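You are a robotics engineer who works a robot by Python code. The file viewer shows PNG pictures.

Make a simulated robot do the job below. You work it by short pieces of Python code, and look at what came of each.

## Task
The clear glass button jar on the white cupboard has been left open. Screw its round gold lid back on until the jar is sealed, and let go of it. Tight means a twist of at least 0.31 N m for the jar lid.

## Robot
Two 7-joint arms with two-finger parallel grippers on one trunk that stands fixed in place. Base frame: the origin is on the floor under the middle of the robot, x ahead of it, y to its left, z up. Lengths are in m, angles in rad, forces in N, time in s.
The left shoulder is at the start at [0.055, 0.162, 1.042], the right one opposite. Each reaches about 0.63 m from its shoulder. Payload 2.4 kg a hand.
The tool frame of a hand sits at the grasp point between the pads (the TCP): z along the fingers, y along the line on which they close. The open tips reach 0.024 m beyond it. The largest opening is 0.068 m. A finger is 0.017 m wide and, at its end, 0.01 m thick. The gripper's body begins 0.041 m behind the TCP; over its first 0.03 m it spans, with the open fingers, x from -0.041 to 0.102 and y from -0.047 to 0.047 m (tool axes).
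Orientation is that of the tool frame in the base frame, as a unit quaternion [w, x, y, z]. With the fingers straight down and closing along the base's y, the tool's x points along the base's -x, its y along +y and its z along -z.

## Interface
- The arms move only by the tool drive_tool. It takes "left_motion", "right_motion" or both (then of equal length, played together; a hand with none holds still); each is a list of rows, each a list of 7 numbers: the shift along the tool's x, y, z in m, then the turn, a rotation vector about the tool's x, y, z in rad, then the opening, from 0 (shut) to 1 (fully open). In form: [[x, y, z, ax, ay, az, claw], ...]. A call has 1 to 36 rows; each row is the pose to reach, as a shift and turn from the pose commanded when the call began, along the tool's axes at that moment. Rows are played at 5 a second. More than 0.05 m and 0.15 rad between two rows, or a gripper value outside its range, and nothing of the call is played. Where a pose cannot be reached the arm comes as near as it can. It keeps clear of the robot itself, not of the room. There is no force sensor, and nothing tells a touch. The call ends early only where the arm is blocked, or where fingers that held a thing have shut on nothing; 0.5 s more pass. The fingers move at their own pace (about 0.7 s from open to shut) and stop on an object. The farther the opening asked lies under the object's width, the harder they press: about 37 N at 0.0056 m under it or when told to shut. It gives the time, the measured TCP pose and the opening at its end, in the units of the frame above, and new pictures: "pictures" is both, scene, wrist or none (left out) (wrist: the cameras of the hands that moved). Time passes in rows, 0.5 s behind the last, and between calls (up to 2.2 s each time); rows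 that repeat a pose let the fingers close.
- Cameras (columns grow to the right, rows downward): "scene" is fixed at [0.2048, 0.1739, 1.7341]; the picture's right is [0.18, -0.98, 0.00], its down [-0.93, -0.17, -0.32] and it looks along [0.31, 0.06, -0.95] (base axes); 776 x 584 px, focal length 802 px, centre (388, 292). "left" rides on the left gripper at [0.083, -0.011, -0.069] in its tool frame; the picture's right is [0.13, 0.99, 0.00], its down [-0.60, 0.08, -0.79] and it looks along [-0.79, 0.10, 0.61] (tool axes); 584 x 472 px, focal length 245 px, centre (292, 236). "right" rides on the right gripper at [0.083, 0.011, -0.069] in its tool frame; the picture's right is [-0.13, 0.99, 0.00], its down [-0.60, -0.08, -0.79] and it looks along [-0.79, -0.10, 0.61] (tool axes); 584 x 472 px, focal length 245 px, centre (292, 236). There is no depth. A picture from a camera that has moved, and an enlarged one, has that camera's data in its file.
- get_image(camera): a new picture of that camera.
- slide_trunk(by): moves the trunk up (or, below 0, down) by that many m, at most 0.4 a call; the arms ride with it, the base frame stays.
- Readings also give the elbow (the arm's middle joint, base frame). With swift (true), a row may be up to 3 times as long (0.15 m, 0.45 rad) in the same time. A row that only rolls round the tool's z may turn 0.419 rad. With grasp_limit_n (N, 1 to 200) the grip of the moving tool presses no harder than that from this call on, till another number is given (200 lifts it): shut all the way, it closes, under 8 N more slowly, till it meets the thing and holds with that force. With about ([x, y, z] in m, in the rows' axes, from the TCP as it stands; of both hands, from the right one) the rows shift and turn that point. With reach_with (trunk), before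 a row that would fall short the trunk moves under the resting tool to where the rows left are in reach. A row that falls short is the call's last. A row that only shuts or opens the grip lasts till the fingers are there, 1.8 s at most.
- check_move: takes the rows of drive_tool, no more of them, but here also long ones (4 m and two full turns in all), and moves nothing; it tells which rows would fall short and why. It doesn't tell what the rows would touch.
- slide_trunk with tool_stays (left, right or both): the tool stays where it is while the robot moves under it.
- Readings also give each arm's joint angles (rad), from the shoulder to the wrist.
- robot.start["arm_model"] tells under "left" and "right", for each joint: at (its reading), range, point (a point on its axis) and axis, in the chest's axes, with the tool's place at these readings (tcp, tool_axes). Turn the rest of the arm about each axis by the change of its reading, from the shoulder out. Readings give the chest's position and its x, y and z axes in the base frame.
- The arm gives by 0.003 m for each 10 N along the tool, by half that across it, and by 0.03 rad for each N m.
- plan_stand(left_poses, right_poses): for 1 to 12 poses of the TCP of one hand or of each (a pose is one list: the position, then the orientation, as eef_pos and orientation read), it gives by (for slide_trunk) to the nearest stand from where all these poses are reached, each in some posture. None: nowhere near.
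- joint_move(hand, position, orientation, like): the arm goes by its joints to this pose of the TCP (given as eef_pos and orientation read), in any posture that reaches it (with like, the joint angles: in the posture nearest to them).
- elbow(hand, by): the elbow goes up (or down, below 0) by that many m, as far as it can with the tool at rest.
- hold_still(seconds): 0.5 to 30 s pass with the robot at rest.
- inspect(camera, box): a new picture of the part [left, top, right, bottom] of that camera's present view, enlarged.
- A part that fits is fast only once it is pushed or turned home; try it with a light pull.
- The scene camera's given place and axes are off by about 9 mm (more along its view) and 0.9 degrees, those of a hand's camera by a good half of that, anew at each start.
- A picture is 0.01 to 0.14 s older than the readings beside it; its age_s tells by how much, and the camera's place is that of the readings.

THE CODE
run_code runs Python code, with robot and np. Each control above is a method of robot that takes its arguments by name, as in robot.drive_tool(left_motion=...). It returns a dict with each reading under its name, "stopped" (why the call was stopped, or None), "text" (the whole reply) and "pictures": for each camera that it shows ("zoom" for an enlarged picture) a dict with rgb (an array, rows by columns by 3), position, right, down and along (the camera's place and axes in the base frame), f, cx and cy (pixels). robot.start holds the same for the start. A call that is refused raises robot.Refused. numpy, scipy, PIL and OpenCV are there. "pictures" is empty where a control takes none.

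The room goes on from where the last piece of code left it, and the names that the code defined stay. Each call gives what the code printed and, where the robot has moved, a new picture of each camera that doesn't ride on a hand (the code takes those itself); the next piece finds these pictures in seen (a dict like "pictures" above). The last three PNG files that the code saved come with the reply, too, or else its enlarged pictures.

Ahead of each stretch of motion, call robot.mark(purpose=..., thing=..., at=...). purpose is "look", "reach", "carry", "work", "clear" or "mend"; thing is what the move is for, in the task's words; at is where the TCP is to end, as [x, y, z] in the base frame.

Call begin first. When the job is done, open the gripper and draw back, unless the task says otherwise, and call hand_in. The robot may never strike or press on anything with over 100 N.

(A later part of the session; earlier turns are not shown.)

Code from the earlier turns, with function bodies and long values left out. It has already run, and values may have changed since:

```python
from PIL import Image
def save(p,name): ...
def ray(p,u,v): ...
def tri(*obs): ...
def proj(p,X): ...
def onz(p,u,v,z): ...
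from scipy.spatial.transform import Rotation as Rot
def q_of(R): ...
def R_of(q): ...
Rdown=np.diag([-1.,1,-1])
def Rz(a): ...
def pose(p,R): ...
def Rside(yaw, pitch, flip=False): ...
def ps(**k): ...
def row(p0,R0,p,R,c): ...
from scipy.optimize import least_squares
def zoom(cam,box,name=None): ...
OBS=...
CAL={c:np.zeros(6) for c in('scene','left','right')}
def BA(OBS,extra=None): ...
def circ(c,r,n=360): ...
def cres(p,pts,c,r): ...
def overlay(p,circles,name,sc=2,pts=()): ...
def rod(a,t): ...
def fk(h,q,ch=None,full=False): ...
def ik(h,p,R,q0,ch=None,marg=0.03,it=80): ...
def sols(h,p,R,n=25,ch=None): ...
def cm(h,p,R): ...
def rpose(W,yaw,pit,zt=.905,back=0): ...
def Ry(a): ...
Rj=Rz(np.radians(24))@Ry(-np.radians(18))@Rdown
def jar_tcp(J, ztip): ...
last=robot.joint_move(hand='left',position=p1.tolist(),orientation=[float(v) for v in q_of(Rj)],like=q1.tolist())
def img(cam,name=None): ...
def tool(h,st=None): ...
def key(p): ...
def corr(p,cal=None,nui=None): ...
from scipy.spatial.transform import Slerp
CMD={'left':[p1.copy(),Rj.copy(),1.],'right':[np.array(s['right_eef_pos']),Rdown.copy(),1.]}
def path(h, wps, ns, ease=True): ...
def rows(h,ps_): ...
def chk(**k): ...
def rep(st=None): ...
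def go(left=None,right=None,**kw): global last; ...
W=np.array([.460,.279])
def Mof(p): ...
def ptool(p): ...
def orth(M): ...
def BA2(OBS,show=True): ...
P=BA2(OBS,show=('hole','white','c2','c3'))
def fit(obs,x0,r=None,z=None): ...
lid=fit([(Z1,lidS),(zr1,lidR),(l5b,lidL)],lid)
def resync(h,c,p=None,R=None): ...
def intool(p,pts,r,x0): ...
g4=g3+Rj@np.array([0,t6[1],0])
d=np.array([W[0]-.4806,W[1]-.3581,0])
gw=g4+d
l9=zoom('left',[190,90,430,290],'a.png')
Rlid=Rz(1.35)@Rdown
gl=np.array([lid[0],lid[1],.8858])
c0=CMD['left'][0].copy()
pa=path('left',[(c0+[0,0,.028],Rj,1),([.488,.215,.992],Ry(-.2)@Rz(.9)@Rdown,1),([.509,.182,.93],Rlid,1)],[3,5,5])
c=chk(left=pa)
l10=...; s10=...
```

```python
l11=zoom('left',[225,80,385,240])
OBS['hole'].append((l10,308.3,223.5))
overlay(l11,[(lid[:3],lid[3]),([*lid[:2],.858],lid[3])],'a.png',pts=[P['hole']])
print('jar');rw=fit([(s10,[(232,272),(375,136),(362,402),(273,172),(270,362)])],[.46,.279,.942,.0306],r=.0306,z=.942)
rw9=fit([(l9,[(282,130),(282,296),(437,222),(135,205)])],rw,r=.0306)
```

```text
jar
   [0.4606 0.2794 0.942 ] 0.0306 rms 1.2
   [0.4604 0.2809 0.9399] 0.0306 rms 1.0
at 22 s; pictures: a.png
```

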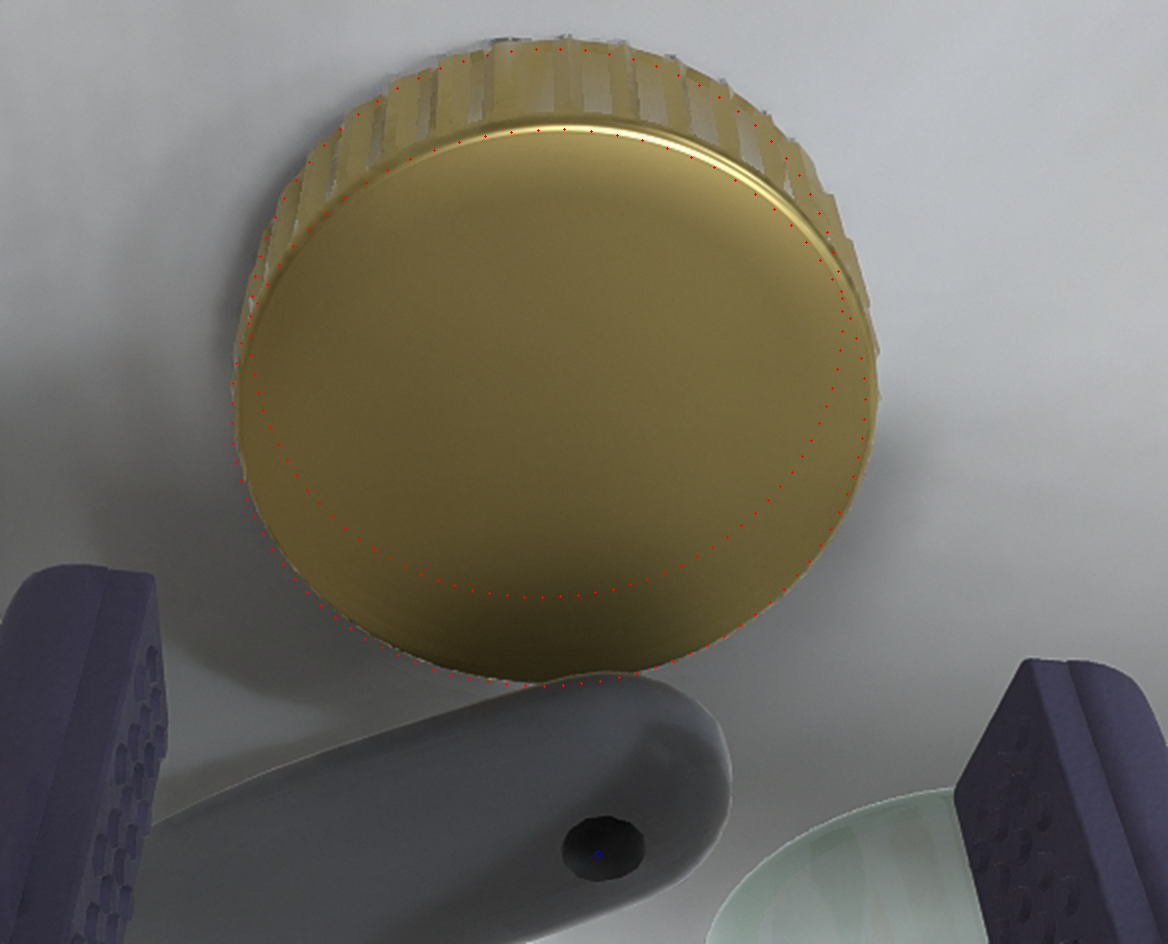

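```python
gl=np.array([.5122,.1798,.8850])
pa=path('left',[(gl+[0,0,.02],Rlid,1),(gl,Rlid,1)],[3,3])
c=chk(left=pa);print(c)
if 'every' in c:
    go(left=pa);l12=zoom('left',[190,90,430,290],'a.png')
    go(left=[(gl,Rlid,0)]);l13=zoom('left',[190,90,430,290],'b.png')
    r13=zoom('right',[355,105,465,195],'c.png')
```

```text
every row is in reach
t 23.0 stopped None
left [0.5116 0.1797 0.8858] err [-0.0006 -0.0001  0.0008] [-0.0009  0.0044 -0.0002] gap 0.0679 [1.785, 0.358, -1.707, 0.675, 1.696, -1.552, 1.662]
right [0.3263 0.0326 1.175 ] err [0.0003 0.0003 0.0002] [-0.002  0.     0.   ] gap 0.068 [2.648, -0.079, -1.777, 0.792, -0.686, 2.016, -2.161]
t 24.3 stopped None
left [0.5129 0.1796 0.8859] err [ 0.0007 -0.0002  0.0009] [-0.0028  0.0003 -0.0018] gap 0.0595 [1.785, 0.356, -1.703, 0.672, 1.696, -1.552, 1.66]
right [0.3263 0.0326 1.1751] err [0.0003 0.0003 0.0003] [-0.002  0.     0.   ] gap 0.068 [2.648, -0.079, -1.777, 0.792, -0.686, 2.016, -2.161]
at 24 s; pictures: scene, a.png, b.png, c.png
```

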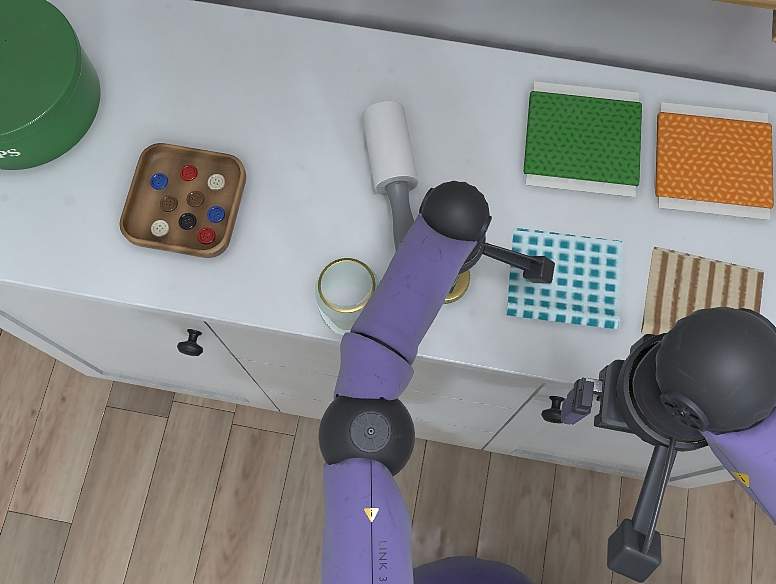

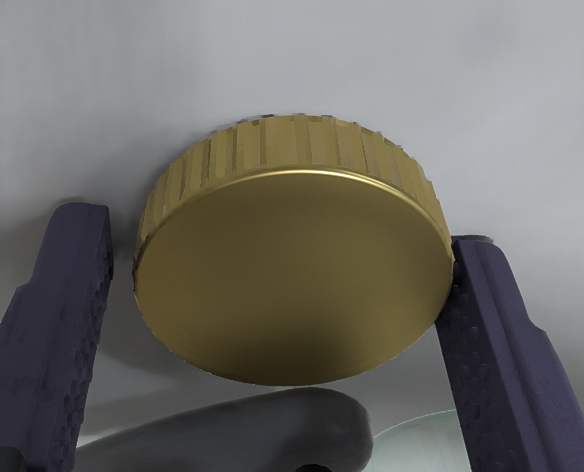

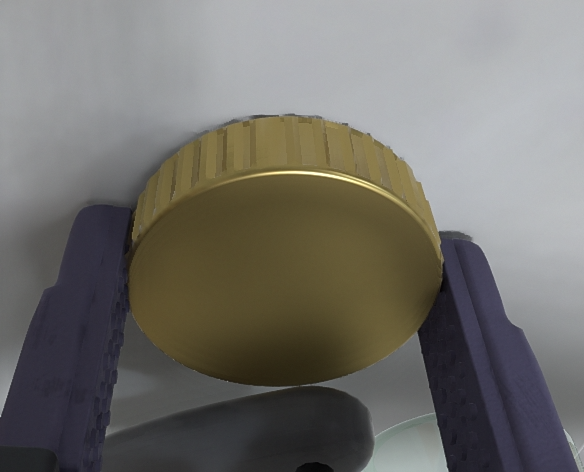

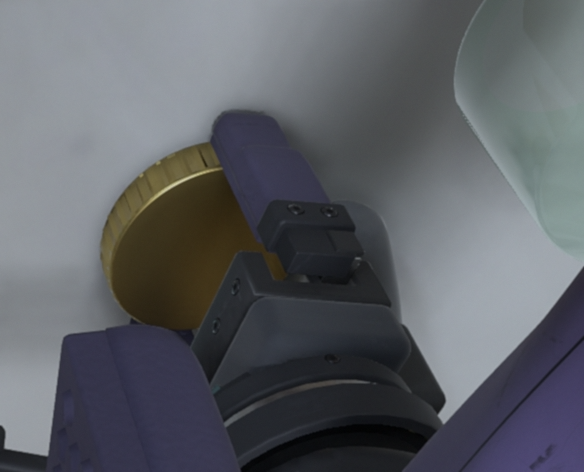

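```python
tl=intool(l13,[(127,275),(442,262),(280,386),(290,168),(180,358),(390,350)],.0303,lid)
Wc=np.array([.4606,.2798])
Y0=np.radians(10)
hov=np.array([*Wc,.992])
pl_=path('left',[(gl+[-.004,-.016,.001],Rlid,0),([.495,.16,.935],Rz(1.2)@Rdown,0),([.468,.205,.997],Rz(.7)@Rdown,0),([.4606,.272,.998],Rz(Y0+.03)@Rdown,0),(hov,Rz(Y0)@Rdown,0)],[4,5,6,6,3])
pp,Rp=rpose(Wc,58,10,.904);psb,_=rpose(Wc,58,10,.904,back=.03);pfar,_=rpose(Wc,58,10,.904,back=.09)
sl=Slerp([0,1],Rot.from_matrix([Rdown,Rp]))
pr_=path('right',[([.36,.09,1.04],sl(.5).as_matrix(),1),(pfar+[0,0,.02],sl(.96).as_matrix(),1),(psb,Rp,1)],[10,10,4])
print(chk(left=pl_,right=pr_))
q=np.array(last['right_joint angles']);ql=np.array(last['left_joint angles'])
for (p,R,c),(p2,R2,c2) in zip(pr_,pl_):
    q,e=ik('right',p,R,q);ql,e2=ik('left',p2,R2,ql);Ps=fk('right',q,full=True)[2]
    low=min((p+R@np.array([a,b,z]))[2] for a,b,z in [(-.041,.047,-.041),(-.041,-.047,-.041),(0,.044,.024),(0,-.044,.024)])
    print(p,q.round(2),round(e,4),round(e2,4),'elb',Ps[3].round(2),'cam',(p+R@[.095,.011,-.075]).round(2),'Lcam',(p2+R2@[.095,-.011,-.075]).round(2),round(low,3))
```

```text
[0.5127 0.1805 0.8724] 0.0303 rms 1.5
   in tool [-0.0021  0.0004  0.0133]
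every row is in reach
[0.3279 0.0348 1.1666] [ 2.61 -0.07 -1.79  0.8  -0.67  1.97 -2.12] 0.0 0.0 elb [ 0.21 -0.12  1.22] cam [0.24 0.05 1.24] Lcam [0.5  0.08 0.96] 1.141
[0.3302 0.038  1.1569] [ 2.59 -0.03 -1.79  0.87 -0.64  1.9  -2.03] 0.0 0.0 elb [ 0.21 -0.13  1.22] cam [0.24 0.05 1.24] Lcam [0.5  0.08 0.96] 1.129
[0.3328 0.0419 1.1457] [ 2.57  0.02 -1.79  0.95 -0.61  1.82 -1.95] 0.0 0.0 elb [ 0.22 -0.14  1.22] cam [0.25 0.06 1.23] Lcam [0.5  0.07 0.96] 1.116
[0.3358 0.0464 1.1334] [ 2.54  0.07 -1.8   1.04 -0.58  1.72 -1.86] 0.0 0.0 elb [ 0.22 -0.15  1.21] cam [0.25 0.06 1.22] Lcam [0.5  0.07 0.96] 1.102
[0.339  0.0516 1.1201] [ 2.51  0.12 -1.8   1.13 -0.56  1.6  -1.77] 0.0 0.0 elb [ 0.23 -0.16  1.21] cam [0.26 0.07 1.21] Lcam [0.5  0.07 0.96] 1.087
[0.3425 0.0574 1.1061] [ 2.48  0.17 -1.82  1.22 -0.54  1.48 -1.68] 0.0 0.0 elb [ 0.23 -0.18  1.2 ] cam [0.27 0.07 1.2 ] Lcam [0.49 0.07 0.96] 1.071
[0.3462 0.0639 1.0914] [ 2.44  0.22 -1.83  1.31 -0.52  1.34 -1.6 ] 0.0 0.0 elb [ 0.24 -0.19  1.2 ] cam [0.28 0.08 1.19] Lcam [0.49 0.07 0.97] 1.055
[0.3501 0.071  1.0764] [ 2.41  0.26 -1.85  1.4  -0.52  1.19 -1.52] 0.0 0.0 elb [ 0.24 -0.2   1.19] cam [0.29 0.08 1.18] Lcam [0.48 0.07 0.99] 1.04
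[0.3542 0.0786 1.0612] [ 2.37  0.3  -1.87  1.49 -0.51  1.03 -1.44] 0.0 0.0 elb [ 0.25 -0.21  1.18] cam [0.3  0.09 1.17] Lcam [0.48 0.07 1.  ] 1.025
[0.3583 0.0867 1.046 ] [ 2.33  0.33 -1.9   1.57 -0.51  0.86 -1.36] 0.0 0.0 elb [ 0.25 -0.22  1.17] cam [0.31 0.09 1.16] Lcam [0.46 0.07 1.02] 1.011
[0.3625 0.0952 1.0307] [ 2.29  0.35 -1.93  1.65 -0.51  0.68 -1.29] 0.0 0.0 elb [ 0.25 -0.22  1.16] cam [0.32 0.09 1.14] Lcam [0.45 0.08 1.03] 0.997
[0.3663 0.1042 1.0148] [ 2.26  0.36 -1.97  1.71 -0.51  0.5  -1.23] 0.0 0.0 elb [ 0.26 -0.22  1.15] cam [0.33 0.1  1.13] Lcam [0.43 0.09 1.05] 0.983
[0.37   0.1136 0.9988] [ 2.22  0.35 -2.01  1.77 -0.51  0.32 -1.17] 0.0 0.0 elb [ 0.26 -0.22  1.14] cam [0.34 0.1  1.12] Lcam [0.42 0.11 1.06] 0.97
[0.3736 0.1234 0.9833] [ 2.17  0.32 -2.05  1.81 -0.5   0.13 -1.12] 0.0 0.0 elb [ 0.27 -0.22  1.14] cam [0.34 0.1  1.1 ] Lcam [0.41 0.13 1.07] 0.953
[0.3774 0.1335 0.9687] [ 2.12  0.28 -2.08  1.83 -0.47 -0.05 -1.08] 0.0 0.0 elb [ 0.28 -0.21  1.12] cam [0.35 0.11 1.08] Lcam [0.4  0.15 1.07] 0.936
[0.3814 0.1439 0.9554] [ 2.07  0.24 -2.1   1.83 -0.44 -0.21 -1.06] 0.0 0.0 elb [ 0.28 -0.2   1.11] cam [0.36 0.11 1.07] Lcam [0.39 0.17 1.07] 0.921
[0.3857 0.1545 0.944 ] [ 2.    0.19 -2.1   1.82 -0.41 -0.35 -1.04] 0.0 0.0 elb [ 0.29 -0.19  1.1 ] cam [0.36 0.12 1.06] Lcam [0.38 0.19 1.07] 0.909
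[0.3903 0.1652 0.9345] [ 1.93  0.14 -2.09  1.79 -0.38 -0.48 -1.02] 0.0 0.0 elb [ 0.29 -0.17  1.08] cam [0.37 0.12 1.05] Lcam [0.38 0.21 1.07] 0.9
[0.3954 0.1757 0.9272] [ 1.86  0.09 -2.07  1.74 -0.36 -0.57 -1.  ] 0.0 0.0 elb [ 0.29 -0.16  1.07] cam [0.37 0.13 1.04] Lcam [0.37 0.23 1.07] 0.893
[0.4015 0.1866 0.9213] [ 1.83  0.05 -2.06  1.67 -0.37 -0.56 -0.99] 0.0 0.0 elb [ 0.29 -0.15  1.06] cam [0.38 0.14 1.03] Lcam [0.37 0.24 1.07] 0.887
[0.4083 0.1976 0.9166] [ 1.79  0.   -2.05  1.58 -0.37 -0.55 -0.98] 0.0 0.0 elb [ 0.29 -0.14  1.05] cam [0.39 0.15 1.02] Lcam [0.37 0.25 1.07] 0.883
[0.415  0.2079 0.9129] [ 1.76 -0.04 -2.04  1.5  -0.38 -0.53 -0.97] 0.0 0.0 elb [ 0.29 -0.13  1.04] cam [0.39 0.15 1.02] Lcam [0.37 0.25 1.07] 0.879
[0.4212 0.2172 0.9101] [ 1.73 -0.08 -2.03  1.42 -0.39 -0.51 -0.95] 0.0 0.0 elb [ 0.29 -0.12  1.03] cam [0.4  0.16 1.02] Lcam [0.37 0.25 1.07] 0.877
[0.4263 0.225  0.9082] [ 1.71 -0.12 -2.02  1.35 -0.39 -0.49 -0.94] 0.0 0.0 elb [ 0.29 -0.11  1.03] cam [0.41 0.17 1.01] Lcam [0.37 0.25 1.07] 0.875
at 24 s; pictures: scene
```

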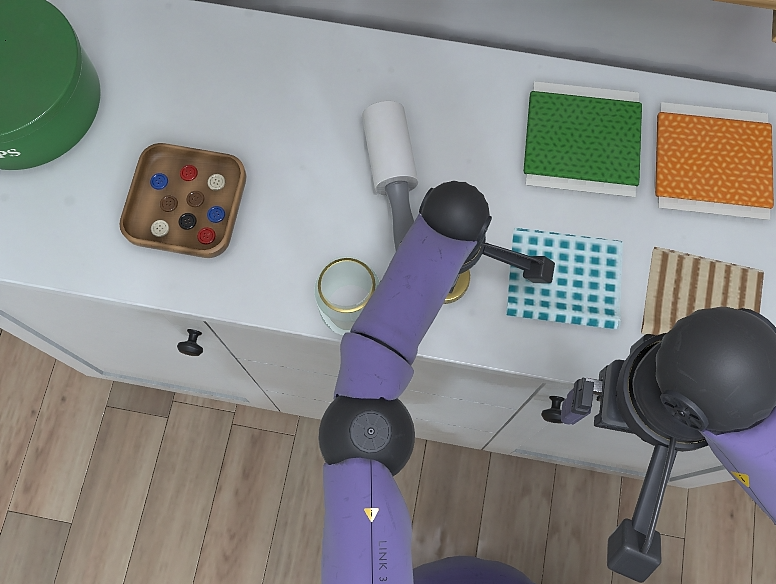

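```python
Rh=Rz(Y0)@Rdown
offs=np.array([-.0018,0,0])   # lid axis in the tool frame
hov=np.array([*Wc,.992])-Rh@offs
pl_=path('left',[(gl+[-.004,-.016,.001],Rlid,0),([.495,.165,.935],Rz(1.1)@Rdown,0),([.468,.21,.997],Rz(.6)@Rdown,0),([.4595,.272,.998],Rz(Y0+.03)@Rdown,0),(hov,Rh,0)],[3,4,5,5,4])
pl_+= [pl_[-1]]*5
pr_=path('right',[([.33,.045,1.05],sl(.5).as_matrix(),1),(pfar+[0,0,.018],sl(.96).as_matrix(),1),(psb,Rp,1)],[12,10,4])
def hp(p,R,sg): return np.array([p+R@np.array(v) for v in [(.095,sg*.011,-.075),(0,.04,.015),(0,-.04,.015),(0,.03,-.06),(0,-.03,-.06),(0,0,-.12),(0,0,-.166)]])
print([round(float(np.linalg.norm(hp(a[0],a[1],1)[:,None]-hp(b[0],b[1],-1)[None],axis=2).min()),2) for a,b in zip(pr_,pl_)])
c=chk(left=pl_,right=pr_);print(c)
if 'every' in c:
    robot.mark(purpose='carry',thing='gold lid',at=[float(hov[0]),float(hov[1]),.972])
    go(left=pl_,right=pr_)
    l14=zoom('left',[190,70,430,270],'a.png');r14=img('right','b.png')
```

```text
[0.24, 0.23, 0.22, 0.21, 0.21, 0.19, 0.17, 0.14, 0.11, 0.08, 0.07, 0.09, 0.11, 0.13, 0.15, 0.15, 0.13, 0.12, 0.11, 0.1, 0.09, 0.08, 0.08, 0.08, 0.08, 0.08]
every row is in reach
t 30.7 stopped None
left [0.4576 0.2789 0.9922] err [-0.0012 -0.0006  0.0002] [0.0033 0.0083 0.0057] gap 0.0595 [2.073, 0.737, -1.712, 0.984, 1.733, -1.805, 0.428]
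right [0.4256 0.222  0.9075] err [-0.0007 -0.003  -0.0007] [-0.0028 -0.0012  0.0016] gap 0.068 [1.744, -0.108, -2.053, 1.412, -0.391, -0.538, -0.915]
at 31 s; pictures: scene, a.png, b.png
```

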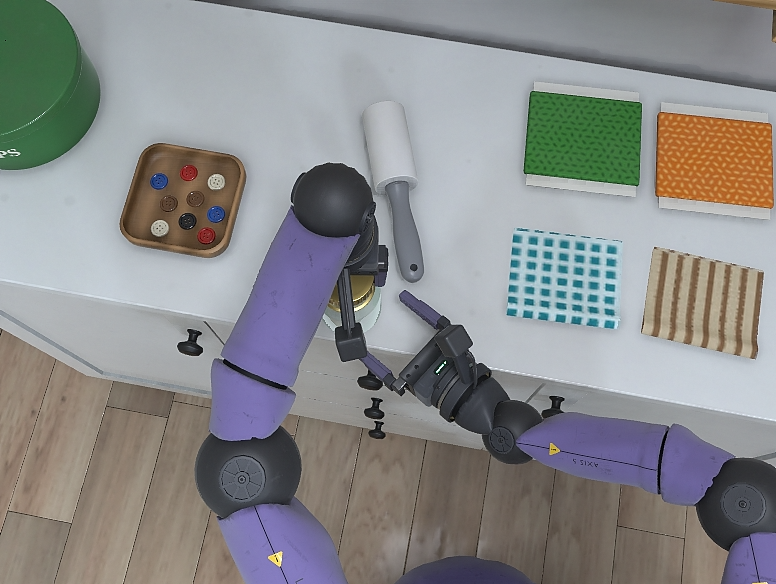

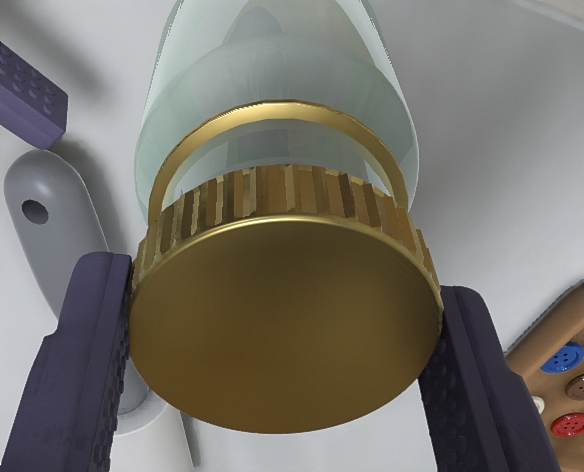

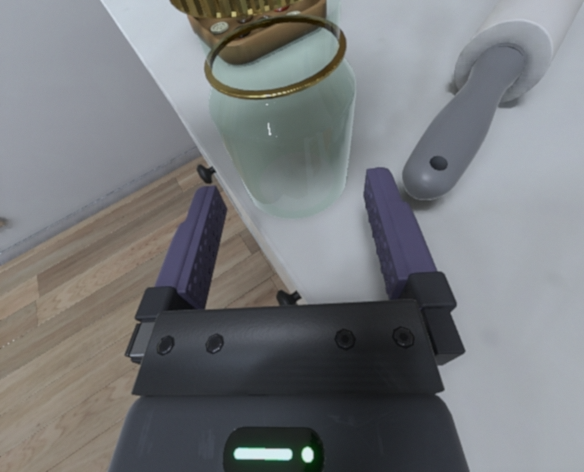

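```python
r15=zoom('right',[165,0,375,130],'a.png')
r16=zoom('right',[120,150,470,420],'b.png')
s15=zoom('scene',[310,240,430,340],'c.png')
tl=intool(l14,[(128,325),(441,315),(280,434),(290,214),(180,405),(390,397)],.0303,np.r_[Wc,.98,.03])
tr=intool(l14,[(280,99),(148,205),(408,205),(190,133),(372,137),(235,107),(330,109)],.0306,np.r_[Wc,.942,.03])
```

```text
[0.4601 0.2795 0.9777] 0.0303 rms 1.5
   in tool [-0.0023  0.0004  0.0136]
   [0.4608 0.2795 0.9396] 0.0306 rms 1.5
   in tool [-0.0033  0.0001  0.0517]
at 31 s; pictures: a.png, b.png, c.png
```

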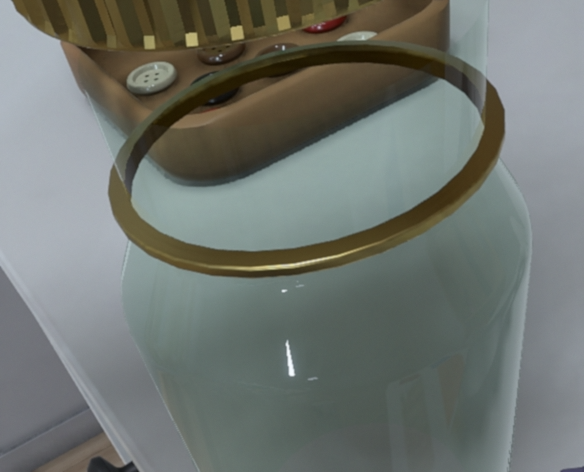

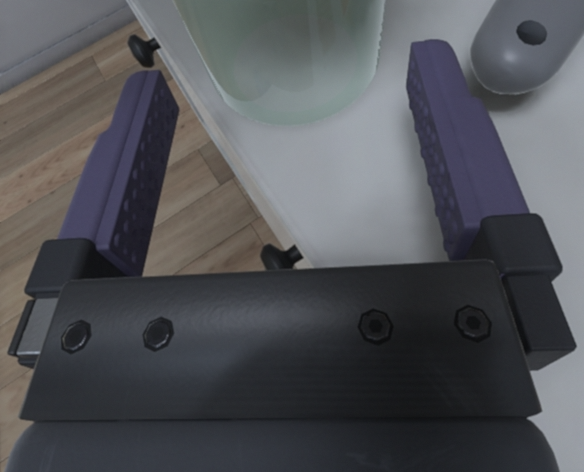

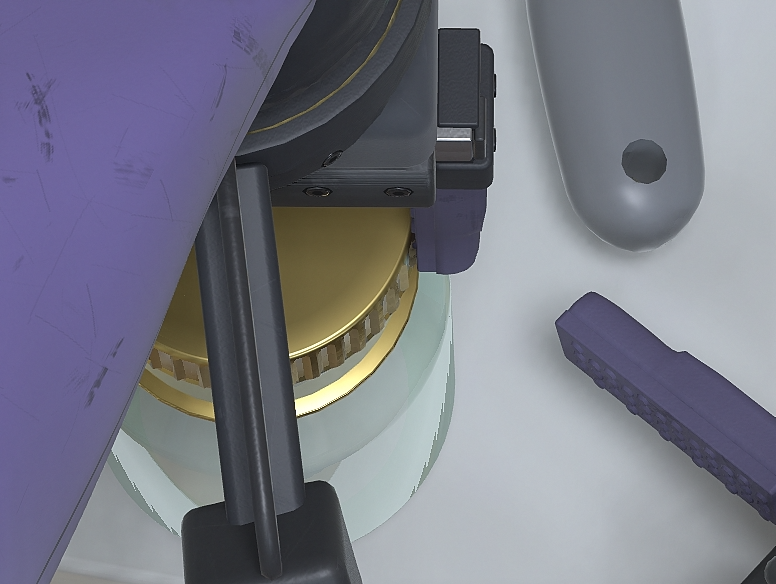

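```python
g=[0.0078,0.0344,0.024,-0.03,0.0183,-0.0491,0.0288,0.0158]
RO=[((g[0],-g[1],g[2]),(160,71),1.5),((-g[0],-g[1],g[2]),(179,112),1.5),((g[0],g[1],g[2]),(412,42),1.5),((-g[0],g[1],g[2]),(406,85),2.5),((-g[0],-g[1],g[3]),(140,276),3),((-g[0],g[1],g[3]),(449,260),3),
((g[4],-g[6],g[5]),(76,336),1),((g[4],-g[7],g[5]),(158,334),1),((g[4],g[7],g[5]),(376,326),1),((g[4],g[6],g[5]),(473,323),1)]
a,R=ptool(r16);c0=CAL['right'].copy()
print('hole now in scene',proj(corr(s15),P['hole']),'seen 644,161')
def rr(x):
    q=corr(r16,{'right':x},{})
    return np.r_[np.concatenate([(proj(q,a+R@np.array(X))-uv)/sg for X,uv,sg in RO]),(proj(q,P['hole'])-[532,32])/4,(x-c0)/[.002,.002,.002,.003,.003,.003]]
o=least_squares(rr,c0,x_scale=.01);print(o.x,o.fun.round(1));CAL['right']=o.x
ringR=[(108,190),(505,120),(255,276),(385,42),(150,258),(400,244),(470,192),(200,82)]
t=intool(r15,ringR,.0306,np.r_[Wc,.942,.03])
fit([(r15,ringR),(l14,[(280,99),(148,205),(408,205),(190,133),(372,137)])],np.r_[Wc,.942,.03])
print('lid bottom from the right');lb=fit([(r15,[(13,2),(60,38),(150,50),(240,42),(330,17),(375,0)])],np.r_[Wc,.962,.03],r=.0305)
print('jar bottom');fit([(r16,[(285,125),(240,116),(340,110),(372,80),(222,100)])],np.r_[Wc,.862,.035],r=.0355)
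print(a,CMD['right'][0])
```

```text
hole now in scene [644.3603 161.4187] seen 644,161
[ 0.001  -0.0011  0.0052 -0.0017 -0.005   0.0011] [-0.2 -0.8 -0.2 -2.6 -1.3  0.7 -0.6  0.6  0.2  0.6 -0.2  0.8  0.1  0.5  0.5 -0.3 -0.1  0.3  0.1 -0.   1.6  0.7  0.2  0.6 -1.   0.7 -0.7  0.5]
   [0.4589 0.2811 0.942 ] 0.0306 rms 1.9
   in tool [ 0.0456 -0.0014  0.0597]
   [0.4579 0.2785 0.9434] 0.0297 rms 2.4
lid bottom from the right
   [0.4587 0.2828 0.9659] 0.0305 rms 0.8
jar bottom
   [0.4581 0.2793 0.8683] 0.0355 rms 0.6
[0.4249 0.2236 0.9077] [0.4263 0.225  0.9082]
at 31 s; pictures: none, as the robot has not moved
```

```python
dR=np.array([np.cos(np.radians(58)),np.sin(np.radians(58)),0])
h1=hov+[.0006,0,-.014]
pr1=psb+Rp[:,1]*(-.0014)+dR*.022
go(left=path('left',[(h1,Rh,0)],[5]),right=path('right',[(pr1,Rp,1)],[5]))
l17=zoom('left',[190,70,430,270],'a.png');r17=zoom('right',[140,0,430,235],'b.png')
```

```text
t 31.9 stopped None
left [0.4587 0.2789 0.9783] err [-0.0007 -0.0006  0.0003] [0.0015 0.0062 0.0057] gap 0.0595 [2.042, 0.754, -1.71, 1.016, 1.724, -1.773, 0.44]
right [0.4364 0.2424 0.9081] err [-0.0004 -0.002  -0.0001] [-0.0028 -0.0012  0.0016] gap 0.068 [1.71, -0.195, -2.035, 1.243, -0.401, -0.456, -0.901]
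at 32 s; pictures: scene, a.png, b.png
```

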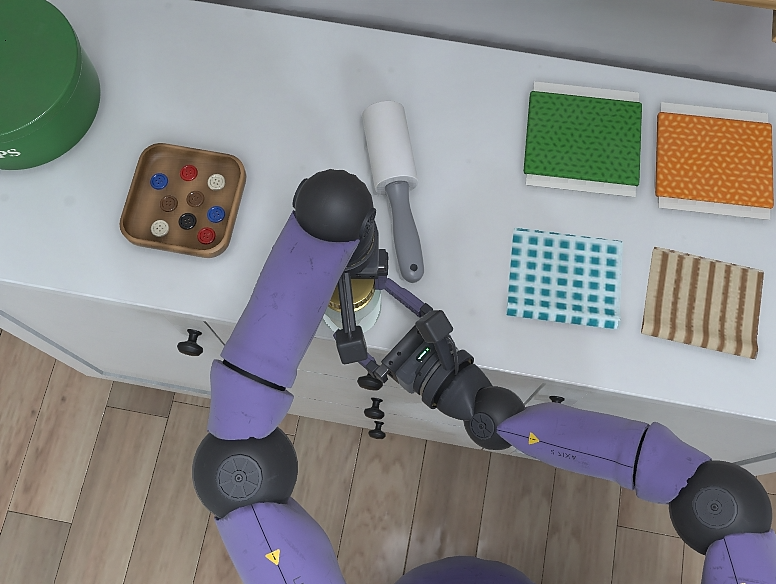

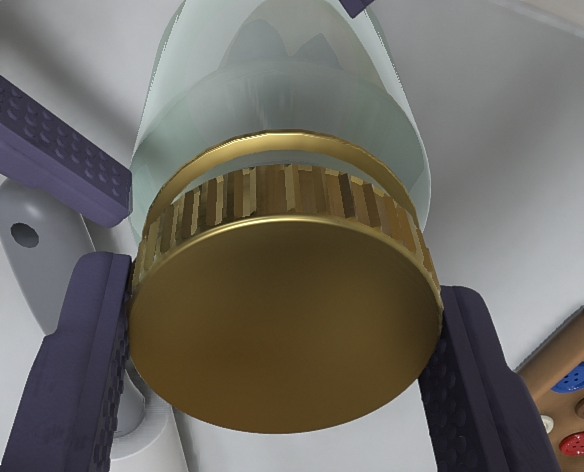

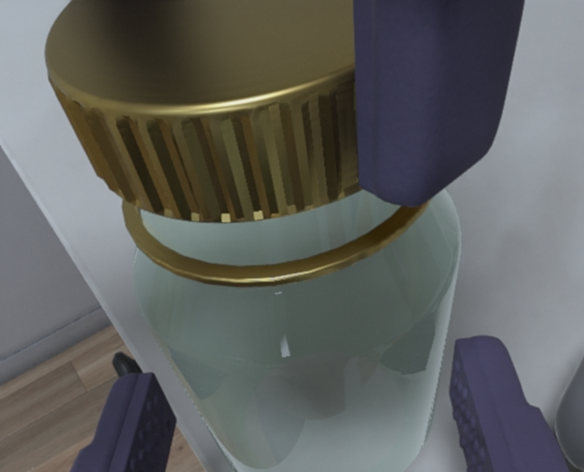

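```python
t=intool(r17,[(122,208),(255,286),(430,205),(150,260),(200,281),(330,272),(390,243)],.0306,np.r_[Wc,.942,.03])
tr=intool(l17,[(280,129),(144,225),(418,228),(190,160),(372,163)],.0306,np.r_[Wc,.942,.03])
h2=h1+[0,0,-.0065]
pr2=pr1+dR*.0105+Rp[:,1]*float(np.clip(t[1],-.0015,.0015))
go(left=path('left',[(h2,Rh,0),(h2,Rh,0)],[3,1]),right=path('right',[(pr2,Rp,1)],[4]))
l18=zoom('left',[150,30,450,290],'a.png');r18=zoom('right',[140,20,430,255],'b.png')
```

```text
[0.4598 0.2798 0.943 ] 0.0306 rms 0.3
   in tool [0.0415 0.0009 0.0374]
   [0.4604 0.2802 0.9396] 0.0306 rms 2.4
   in tool [-0.0027  0.0001  0.0388]
t 33.3 stopped None
left [0.4583 0.2784 0.9748] err [-0.0011 -0.0011  0.0033] [0.0055 0.0065 0.0017] gap 0.0595 [2.032, 0.756, -1.71, 1.018, 1.719, -1.763, 0.436]
right [0.4412 0.2503 0.9084] err [-0.002  -0.0025  0.0002] [ 0.0003 -0.001   0.0021] gap 0.068 [1.686, -0.237, -2.023, 1.147, -0.417, -0.405, -0.89]
at 33 s; pictures: scene, a.png, b.png
```

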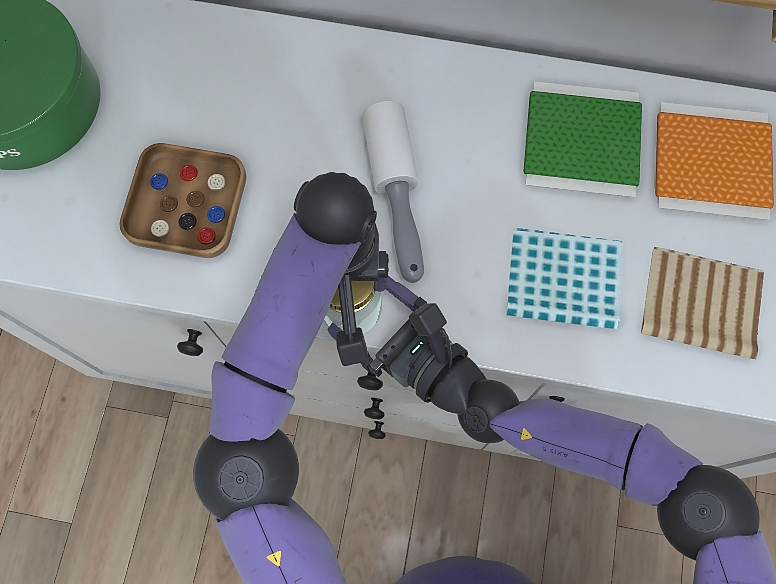

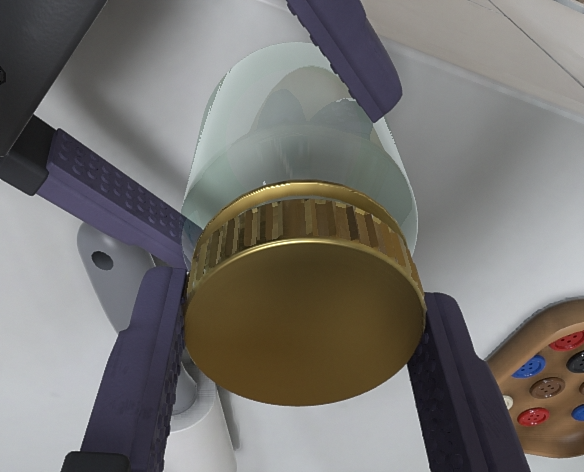

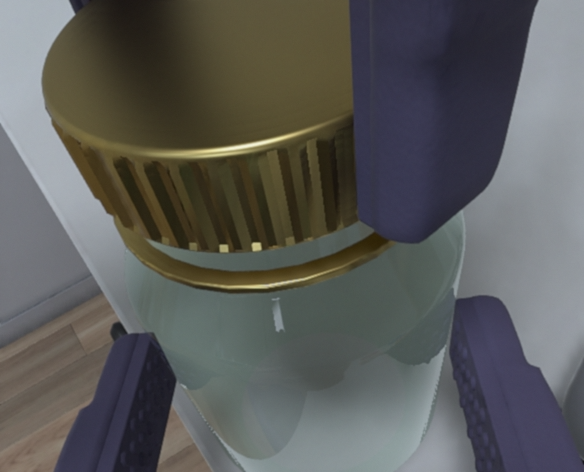

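```python
robot.mark(purpose='reach',thing='button jar',at=pr2.tolist())
go(right=[(pr2,Rp,.90)])
l19=zoom('left',[150,30,450,290],'a.png');r19=zoom('right',[140,20,430,255],'b.png');s19=zoom('scene',[310,250,430,350],'c.png')
```

```text
t 34.0 stopped None
left [0.4583 0.2784 0.9748] err [-0.0011 -0.0011  0.0033] [0.0055 0.0065 0.0017] gap 0.0595 [2.032, 0.756, -1.71, 1.018, 1.719, -1.761, 0.438]
right [0.4413 0.2503 0.9084] err [-0.0019 -0.0025  0.0002] [ 0.0003 -0.001   0.0021] gap 0.0671 [1.684, -0.236, -2.021, 1.147, -0.419, -0.405, -0.89]
at 34 s; pictures: scene, a.png, b.png, c.png
```

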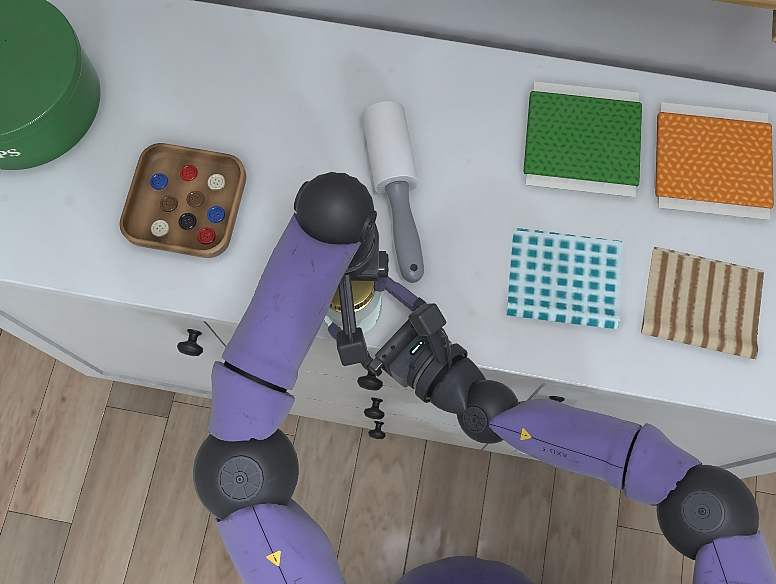

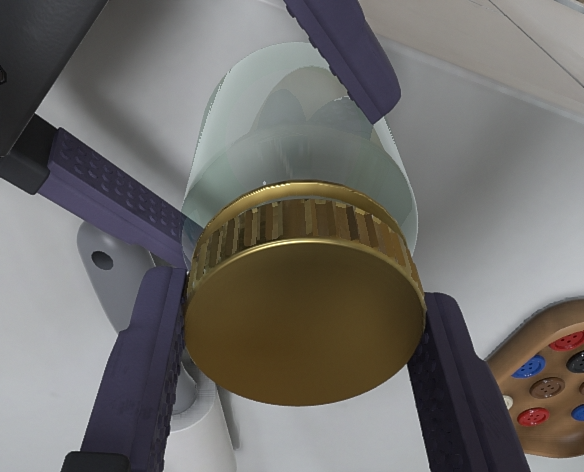

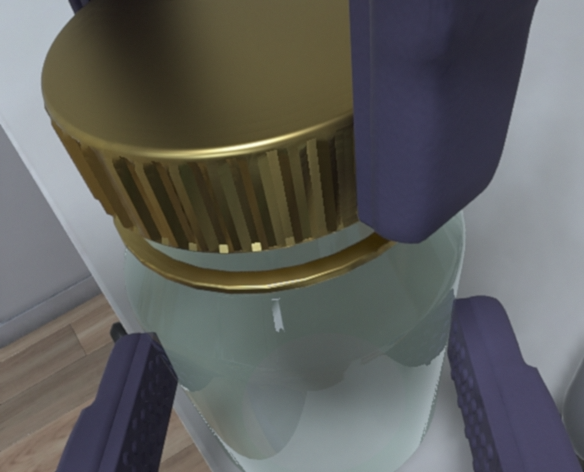

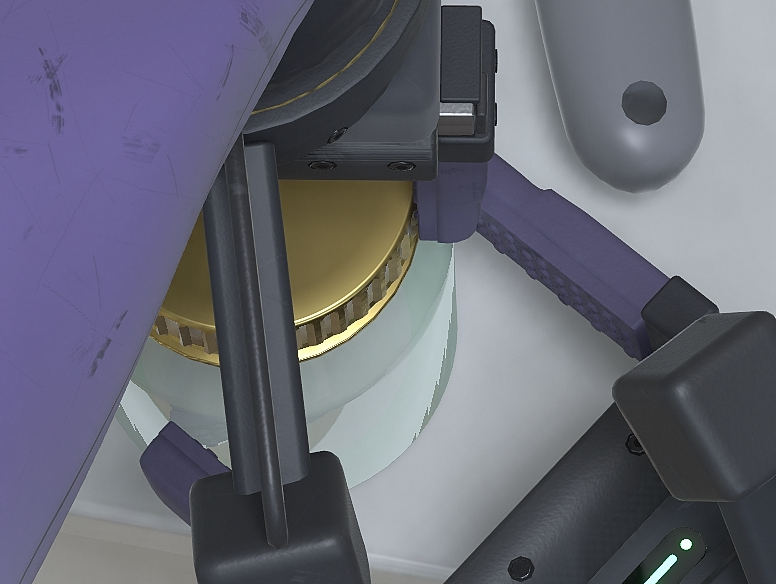

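```python
AX=np.array([.4613,.2795]);offs=np.array([-.0023,0,0])
def turn(y0,y1,z0,z1,n,c,offs,ease=True):
    out=[]
    for i in range(1,n+1):
        u=i/n;u=.5*u+.5*(3*u*u-2*u**3) if ease else u
        R=Rz(np.radians(y0+(y1-y0)*u))@Rdown
        out.append((np.array([*AX,z0+(z1-z0)*u])-R@offs,R,c))
    return out
pa=turn(10,-175,.9715,.9708,16,0,offs)
c=chk(left=pa);print(c)
if 'every' in c:
    robot.mark(purpose='work',thing='gold lid',at=pa[-1][0].tolist())
    go(left=pa)
    l20=zoom('left',[150,30,450,290],'a.png');r20=zoom('right',[140,20,430,255],'b.png')
```

```text
left hand would fall short: row 16 (row 16: joint 3, 7 at its end (1 is at the shoulder); short by 0.001 m and 0.279 rad; another posture of the arm reaches the last pose; with reach_with the robot looks for a place from which the rows are in reach)
at 34 s; pictures: scene
```

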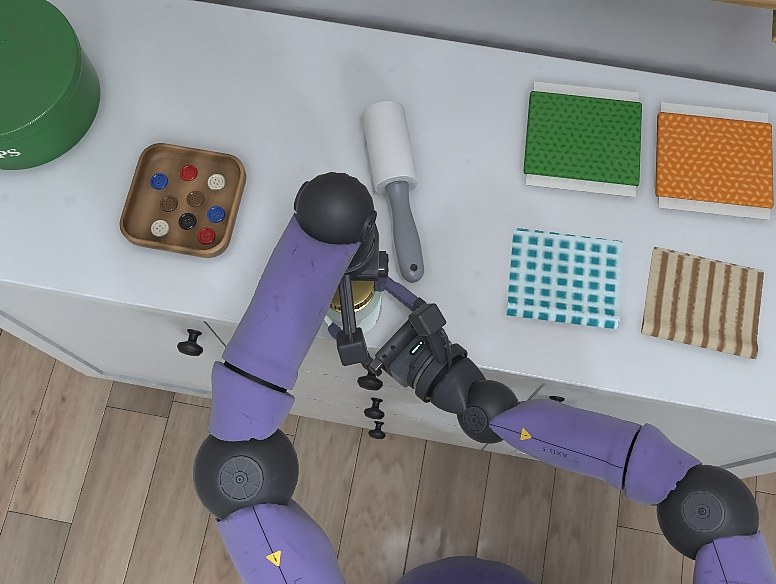

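```python
pa=turn(10,-168,.9715,.9708,15,0,offs)
c=chk(left=pa);print(c)
if 'every' in c:
    robot.mark(purpose='work',thing='gold lid',at=pa[-1][0].tolist())
    go(left=pa)
    l20=zoom('left',[150,30,450,290],'a.png');r20=zoom('right',[140,20,430,255],'b.png')
```

```text
every row is in reach
t 37.4 stopped None
left [0.4619 0.28   0.9732] err [-0.0016  0.      0.0024] [0.0038 0.0024 0.001 ] gap 0.0595 [1.976, 0.742, -1.613, 0.981, 1.653, -1.791, -2.686]
right [0.4426 0.2503 0.9074] err [-0.0006 -0.0025 -0.0008] [ 0.0021  0.0027 -0.0097] gap 0.0652 [1.682, -0.237, -2.025, 1.145, -0.41, -0.417, -0.89]
at 37 s; pictures: scene, a.png, b.png
```

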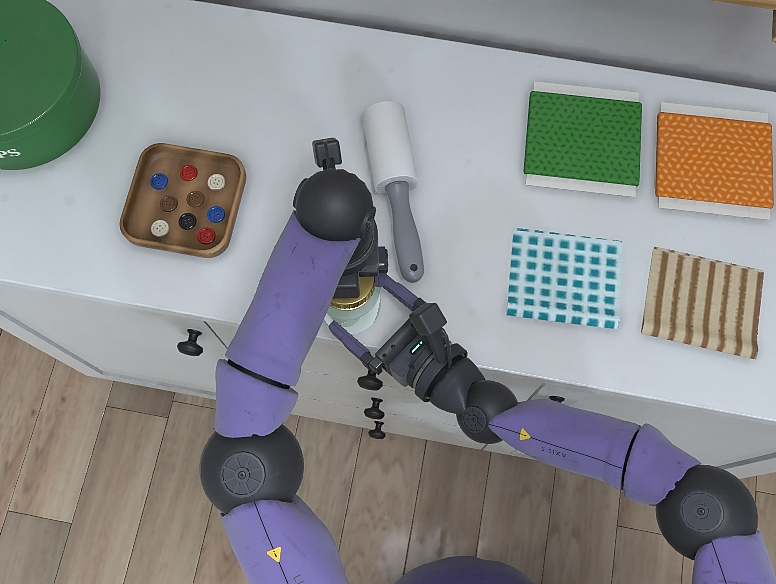

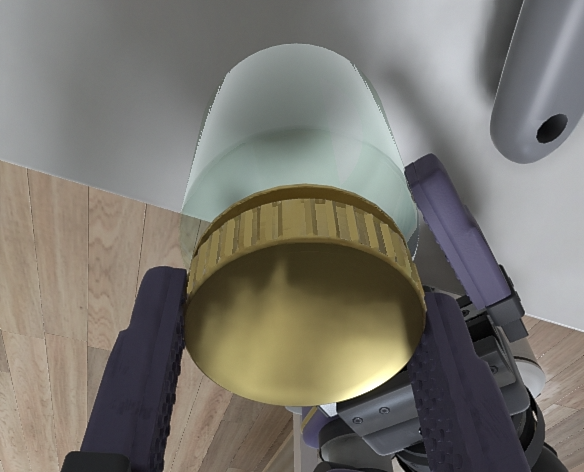

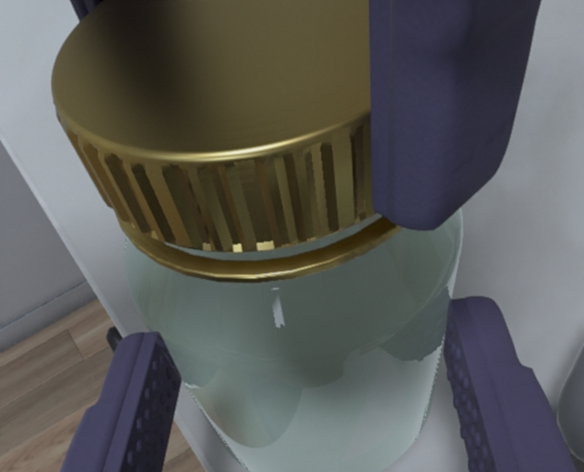

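```python
s20=zoom('scene',[310,250,430,350],'a.png')
print('before');t=intool(r19,[(255,293),(114,222),(150,268),(200,288),(330,281),(385,252)],.0306,np.r_[Wc,.942,.03])
print('after');t=intool(r20,[(255,281),(119,218),(150,254),(200,276),(330,268),(390,236)],.0306,np.r_[Wc,.942,.03])
print(ptool(r19)[0],ptool(r20)[0],ptool(l19)[0],ptool(l20)[0])
A=np.concatenate([s19['rgb'][250:550,100:500],s20['rgb'][250:550,100:500]],1)
Image.fromarray(A.astype(np.uint8)).resize((1600,600),Image.LANCZOS).save('b.png')
```

```text
before
   [0.4588 0.2787 0.9418] 0.0306 rms 0.8
   in tool [0.0395 0.0005 0.0279]
after
   [0.4638 0.2822 0.9413] 0.0306 rms 0.9
   in tool [0.0397 0.0005 0.0306]
[0.4403 0.2498 0.9078] [0.4433 0.2513 0.9076] [0.4582 0.2772 0.9744] [0.4624 0.2796 0.9739]
at 37 s; pictures: a.png, b.png
```

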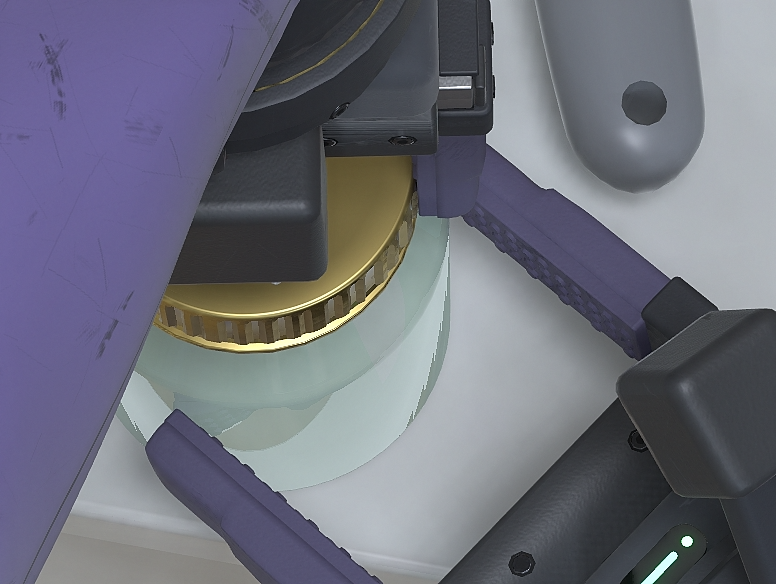

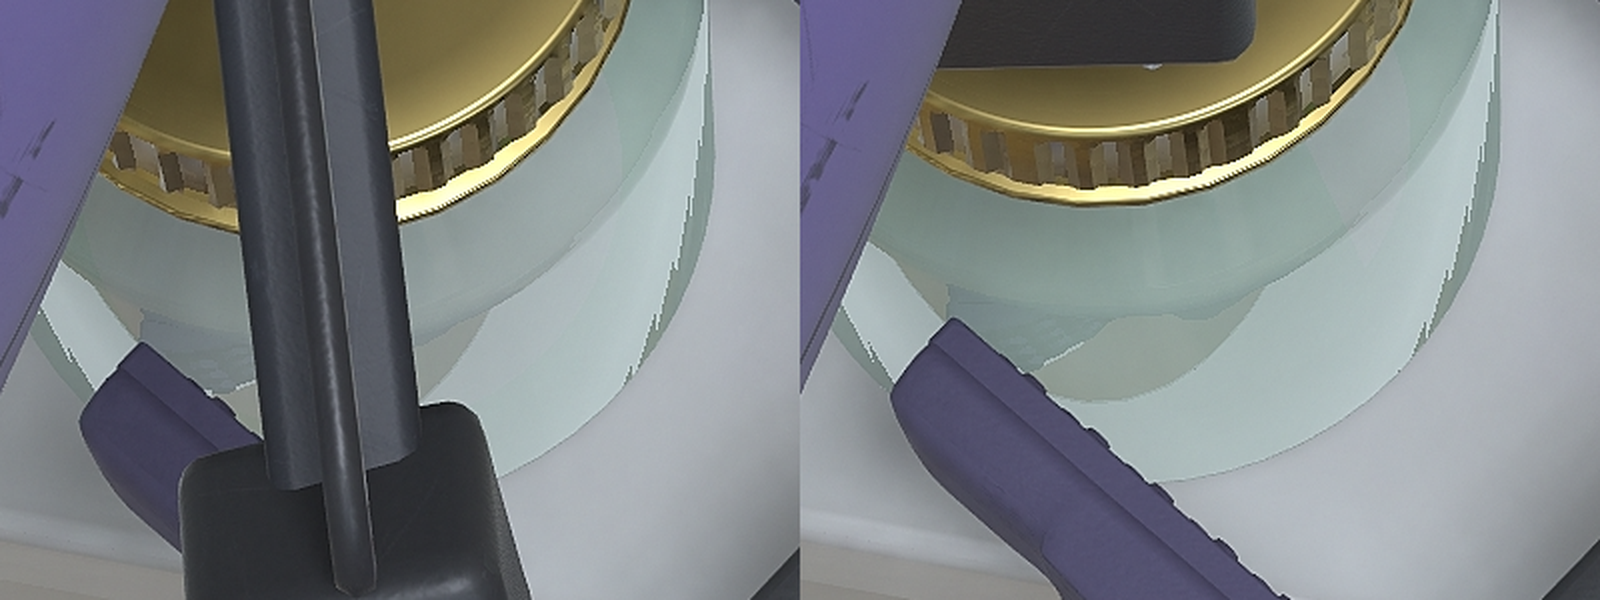

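```python
AX=np.array([.4622,.2805]);o0=np.zeros(3)
cl,Rl0,_=CMD['left']
pa=[(cl+[0,0,.001],Rl0,1)]*3+turn(-168,10,.9718,.9715,11,1,o0)
pr3=pr2+[.0023,.0015,0]
pb=[(pr2,Rp,1)]*11+[(pr2+(pr3-pr2)*u,Rp,1) for u in(.33,.67,1)]
c=chk(left=pa,right=pb);print(c)
if 'every' in c:
    robot.mark(purpose='reach',thing='gold lid',at=pa[-1][0].tolist())
    go(left=pa,right=pb)
    l21=zoom('left',[190,70,430,270],'a.png');r21=zoom('right',[140,20,430,255],'b.png')
```

```text
every row is in reach
t 40.7 stopped None
left [0.4624 0.2798 0.9709] err [ 0.0002 -0.0007 -0.0006] [-0.0002  0.002   0.0057] gap 0.0679 [2.009, 0.754, -1.684, 1.011, 1.702, -1.759, 0.436]
right [0.4438 0.2536 0.9066] err [-0.0017 -0.0007 -0.0016] [0.0008 0.004  0.001 ] gap 0.0681 [1.67, -0.246, -2.012, 1.115, -0.435, -0.391, -0.883]
at 41 s; pictures: scene, a.png, b.png
```

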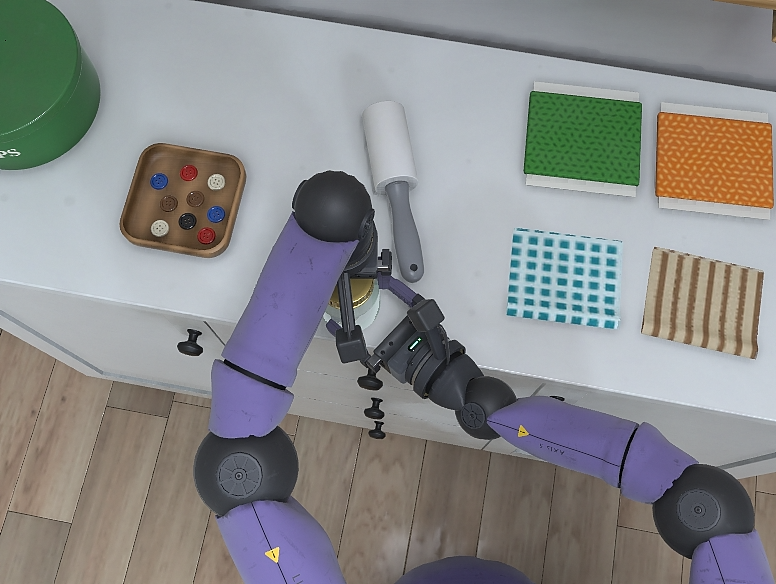

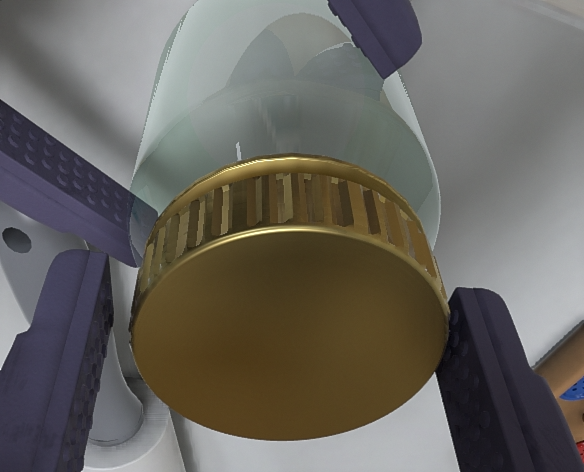

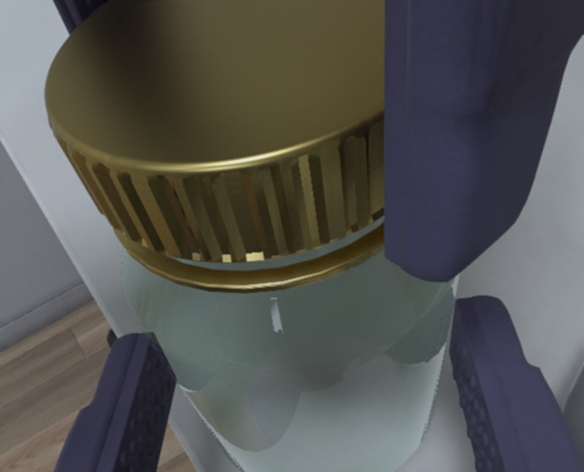

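```python
tl2=intool(l21,[(130,335),(449,326),(284,441),(294,224),(182,411),(396,404)],.0303,np.r_[Wc,.96,.03])
print('first grasp was',tl)
sh_=Rh@np.array([0,tl2[1]-tl[1],0]);print(sh_)
AX=AX+sh_[:2]
gq=np.array([*AX,.9718]);pr4=pr3+dR*.001
robot.mark(purpose='work',thing='gold lid',at=[float(AX[0]),float(AX[1]),.9695])
go(left=[(gq,Rh,.855)]*3,right=[(pr3,Rp,1),(pr4,Rp,1),(pr4,Rp,.9)])
l22=zoom('left',[190,70,430,270],'a.png');r22=zoom('right',[140,20,430,255],'b.png')
```

```text
[0.4629 0.281  0.9607] 0.0303 rms 1.8
   in tool [-0.0022  0.0013  0.0114]
first grasp was [-0.0023  0.0004  0.0136]
[-0.0001  0.0008  0.    ]
t 42.3 stopped None
left [0.4627 0.2808 0.9719] err [ 0.0006 -0.0005  0.0001] [-0.0002  0.002  -0.0003] gap 0.0599 [2.011, 0.756, -1.682, 1.011, 1.702, -1.761, 0.429]
right [0.4459 0.2544 0.907 ] err [-0.0001 -0.0007 -0.0012] [-0.0003  0.0002  0.0014] gap 0.0667 [1.669, -0.25, -2.012, 1.108, -0.436, -0.386, -0.885]
at 42 s; pictures: scene, a.png, b.png
```

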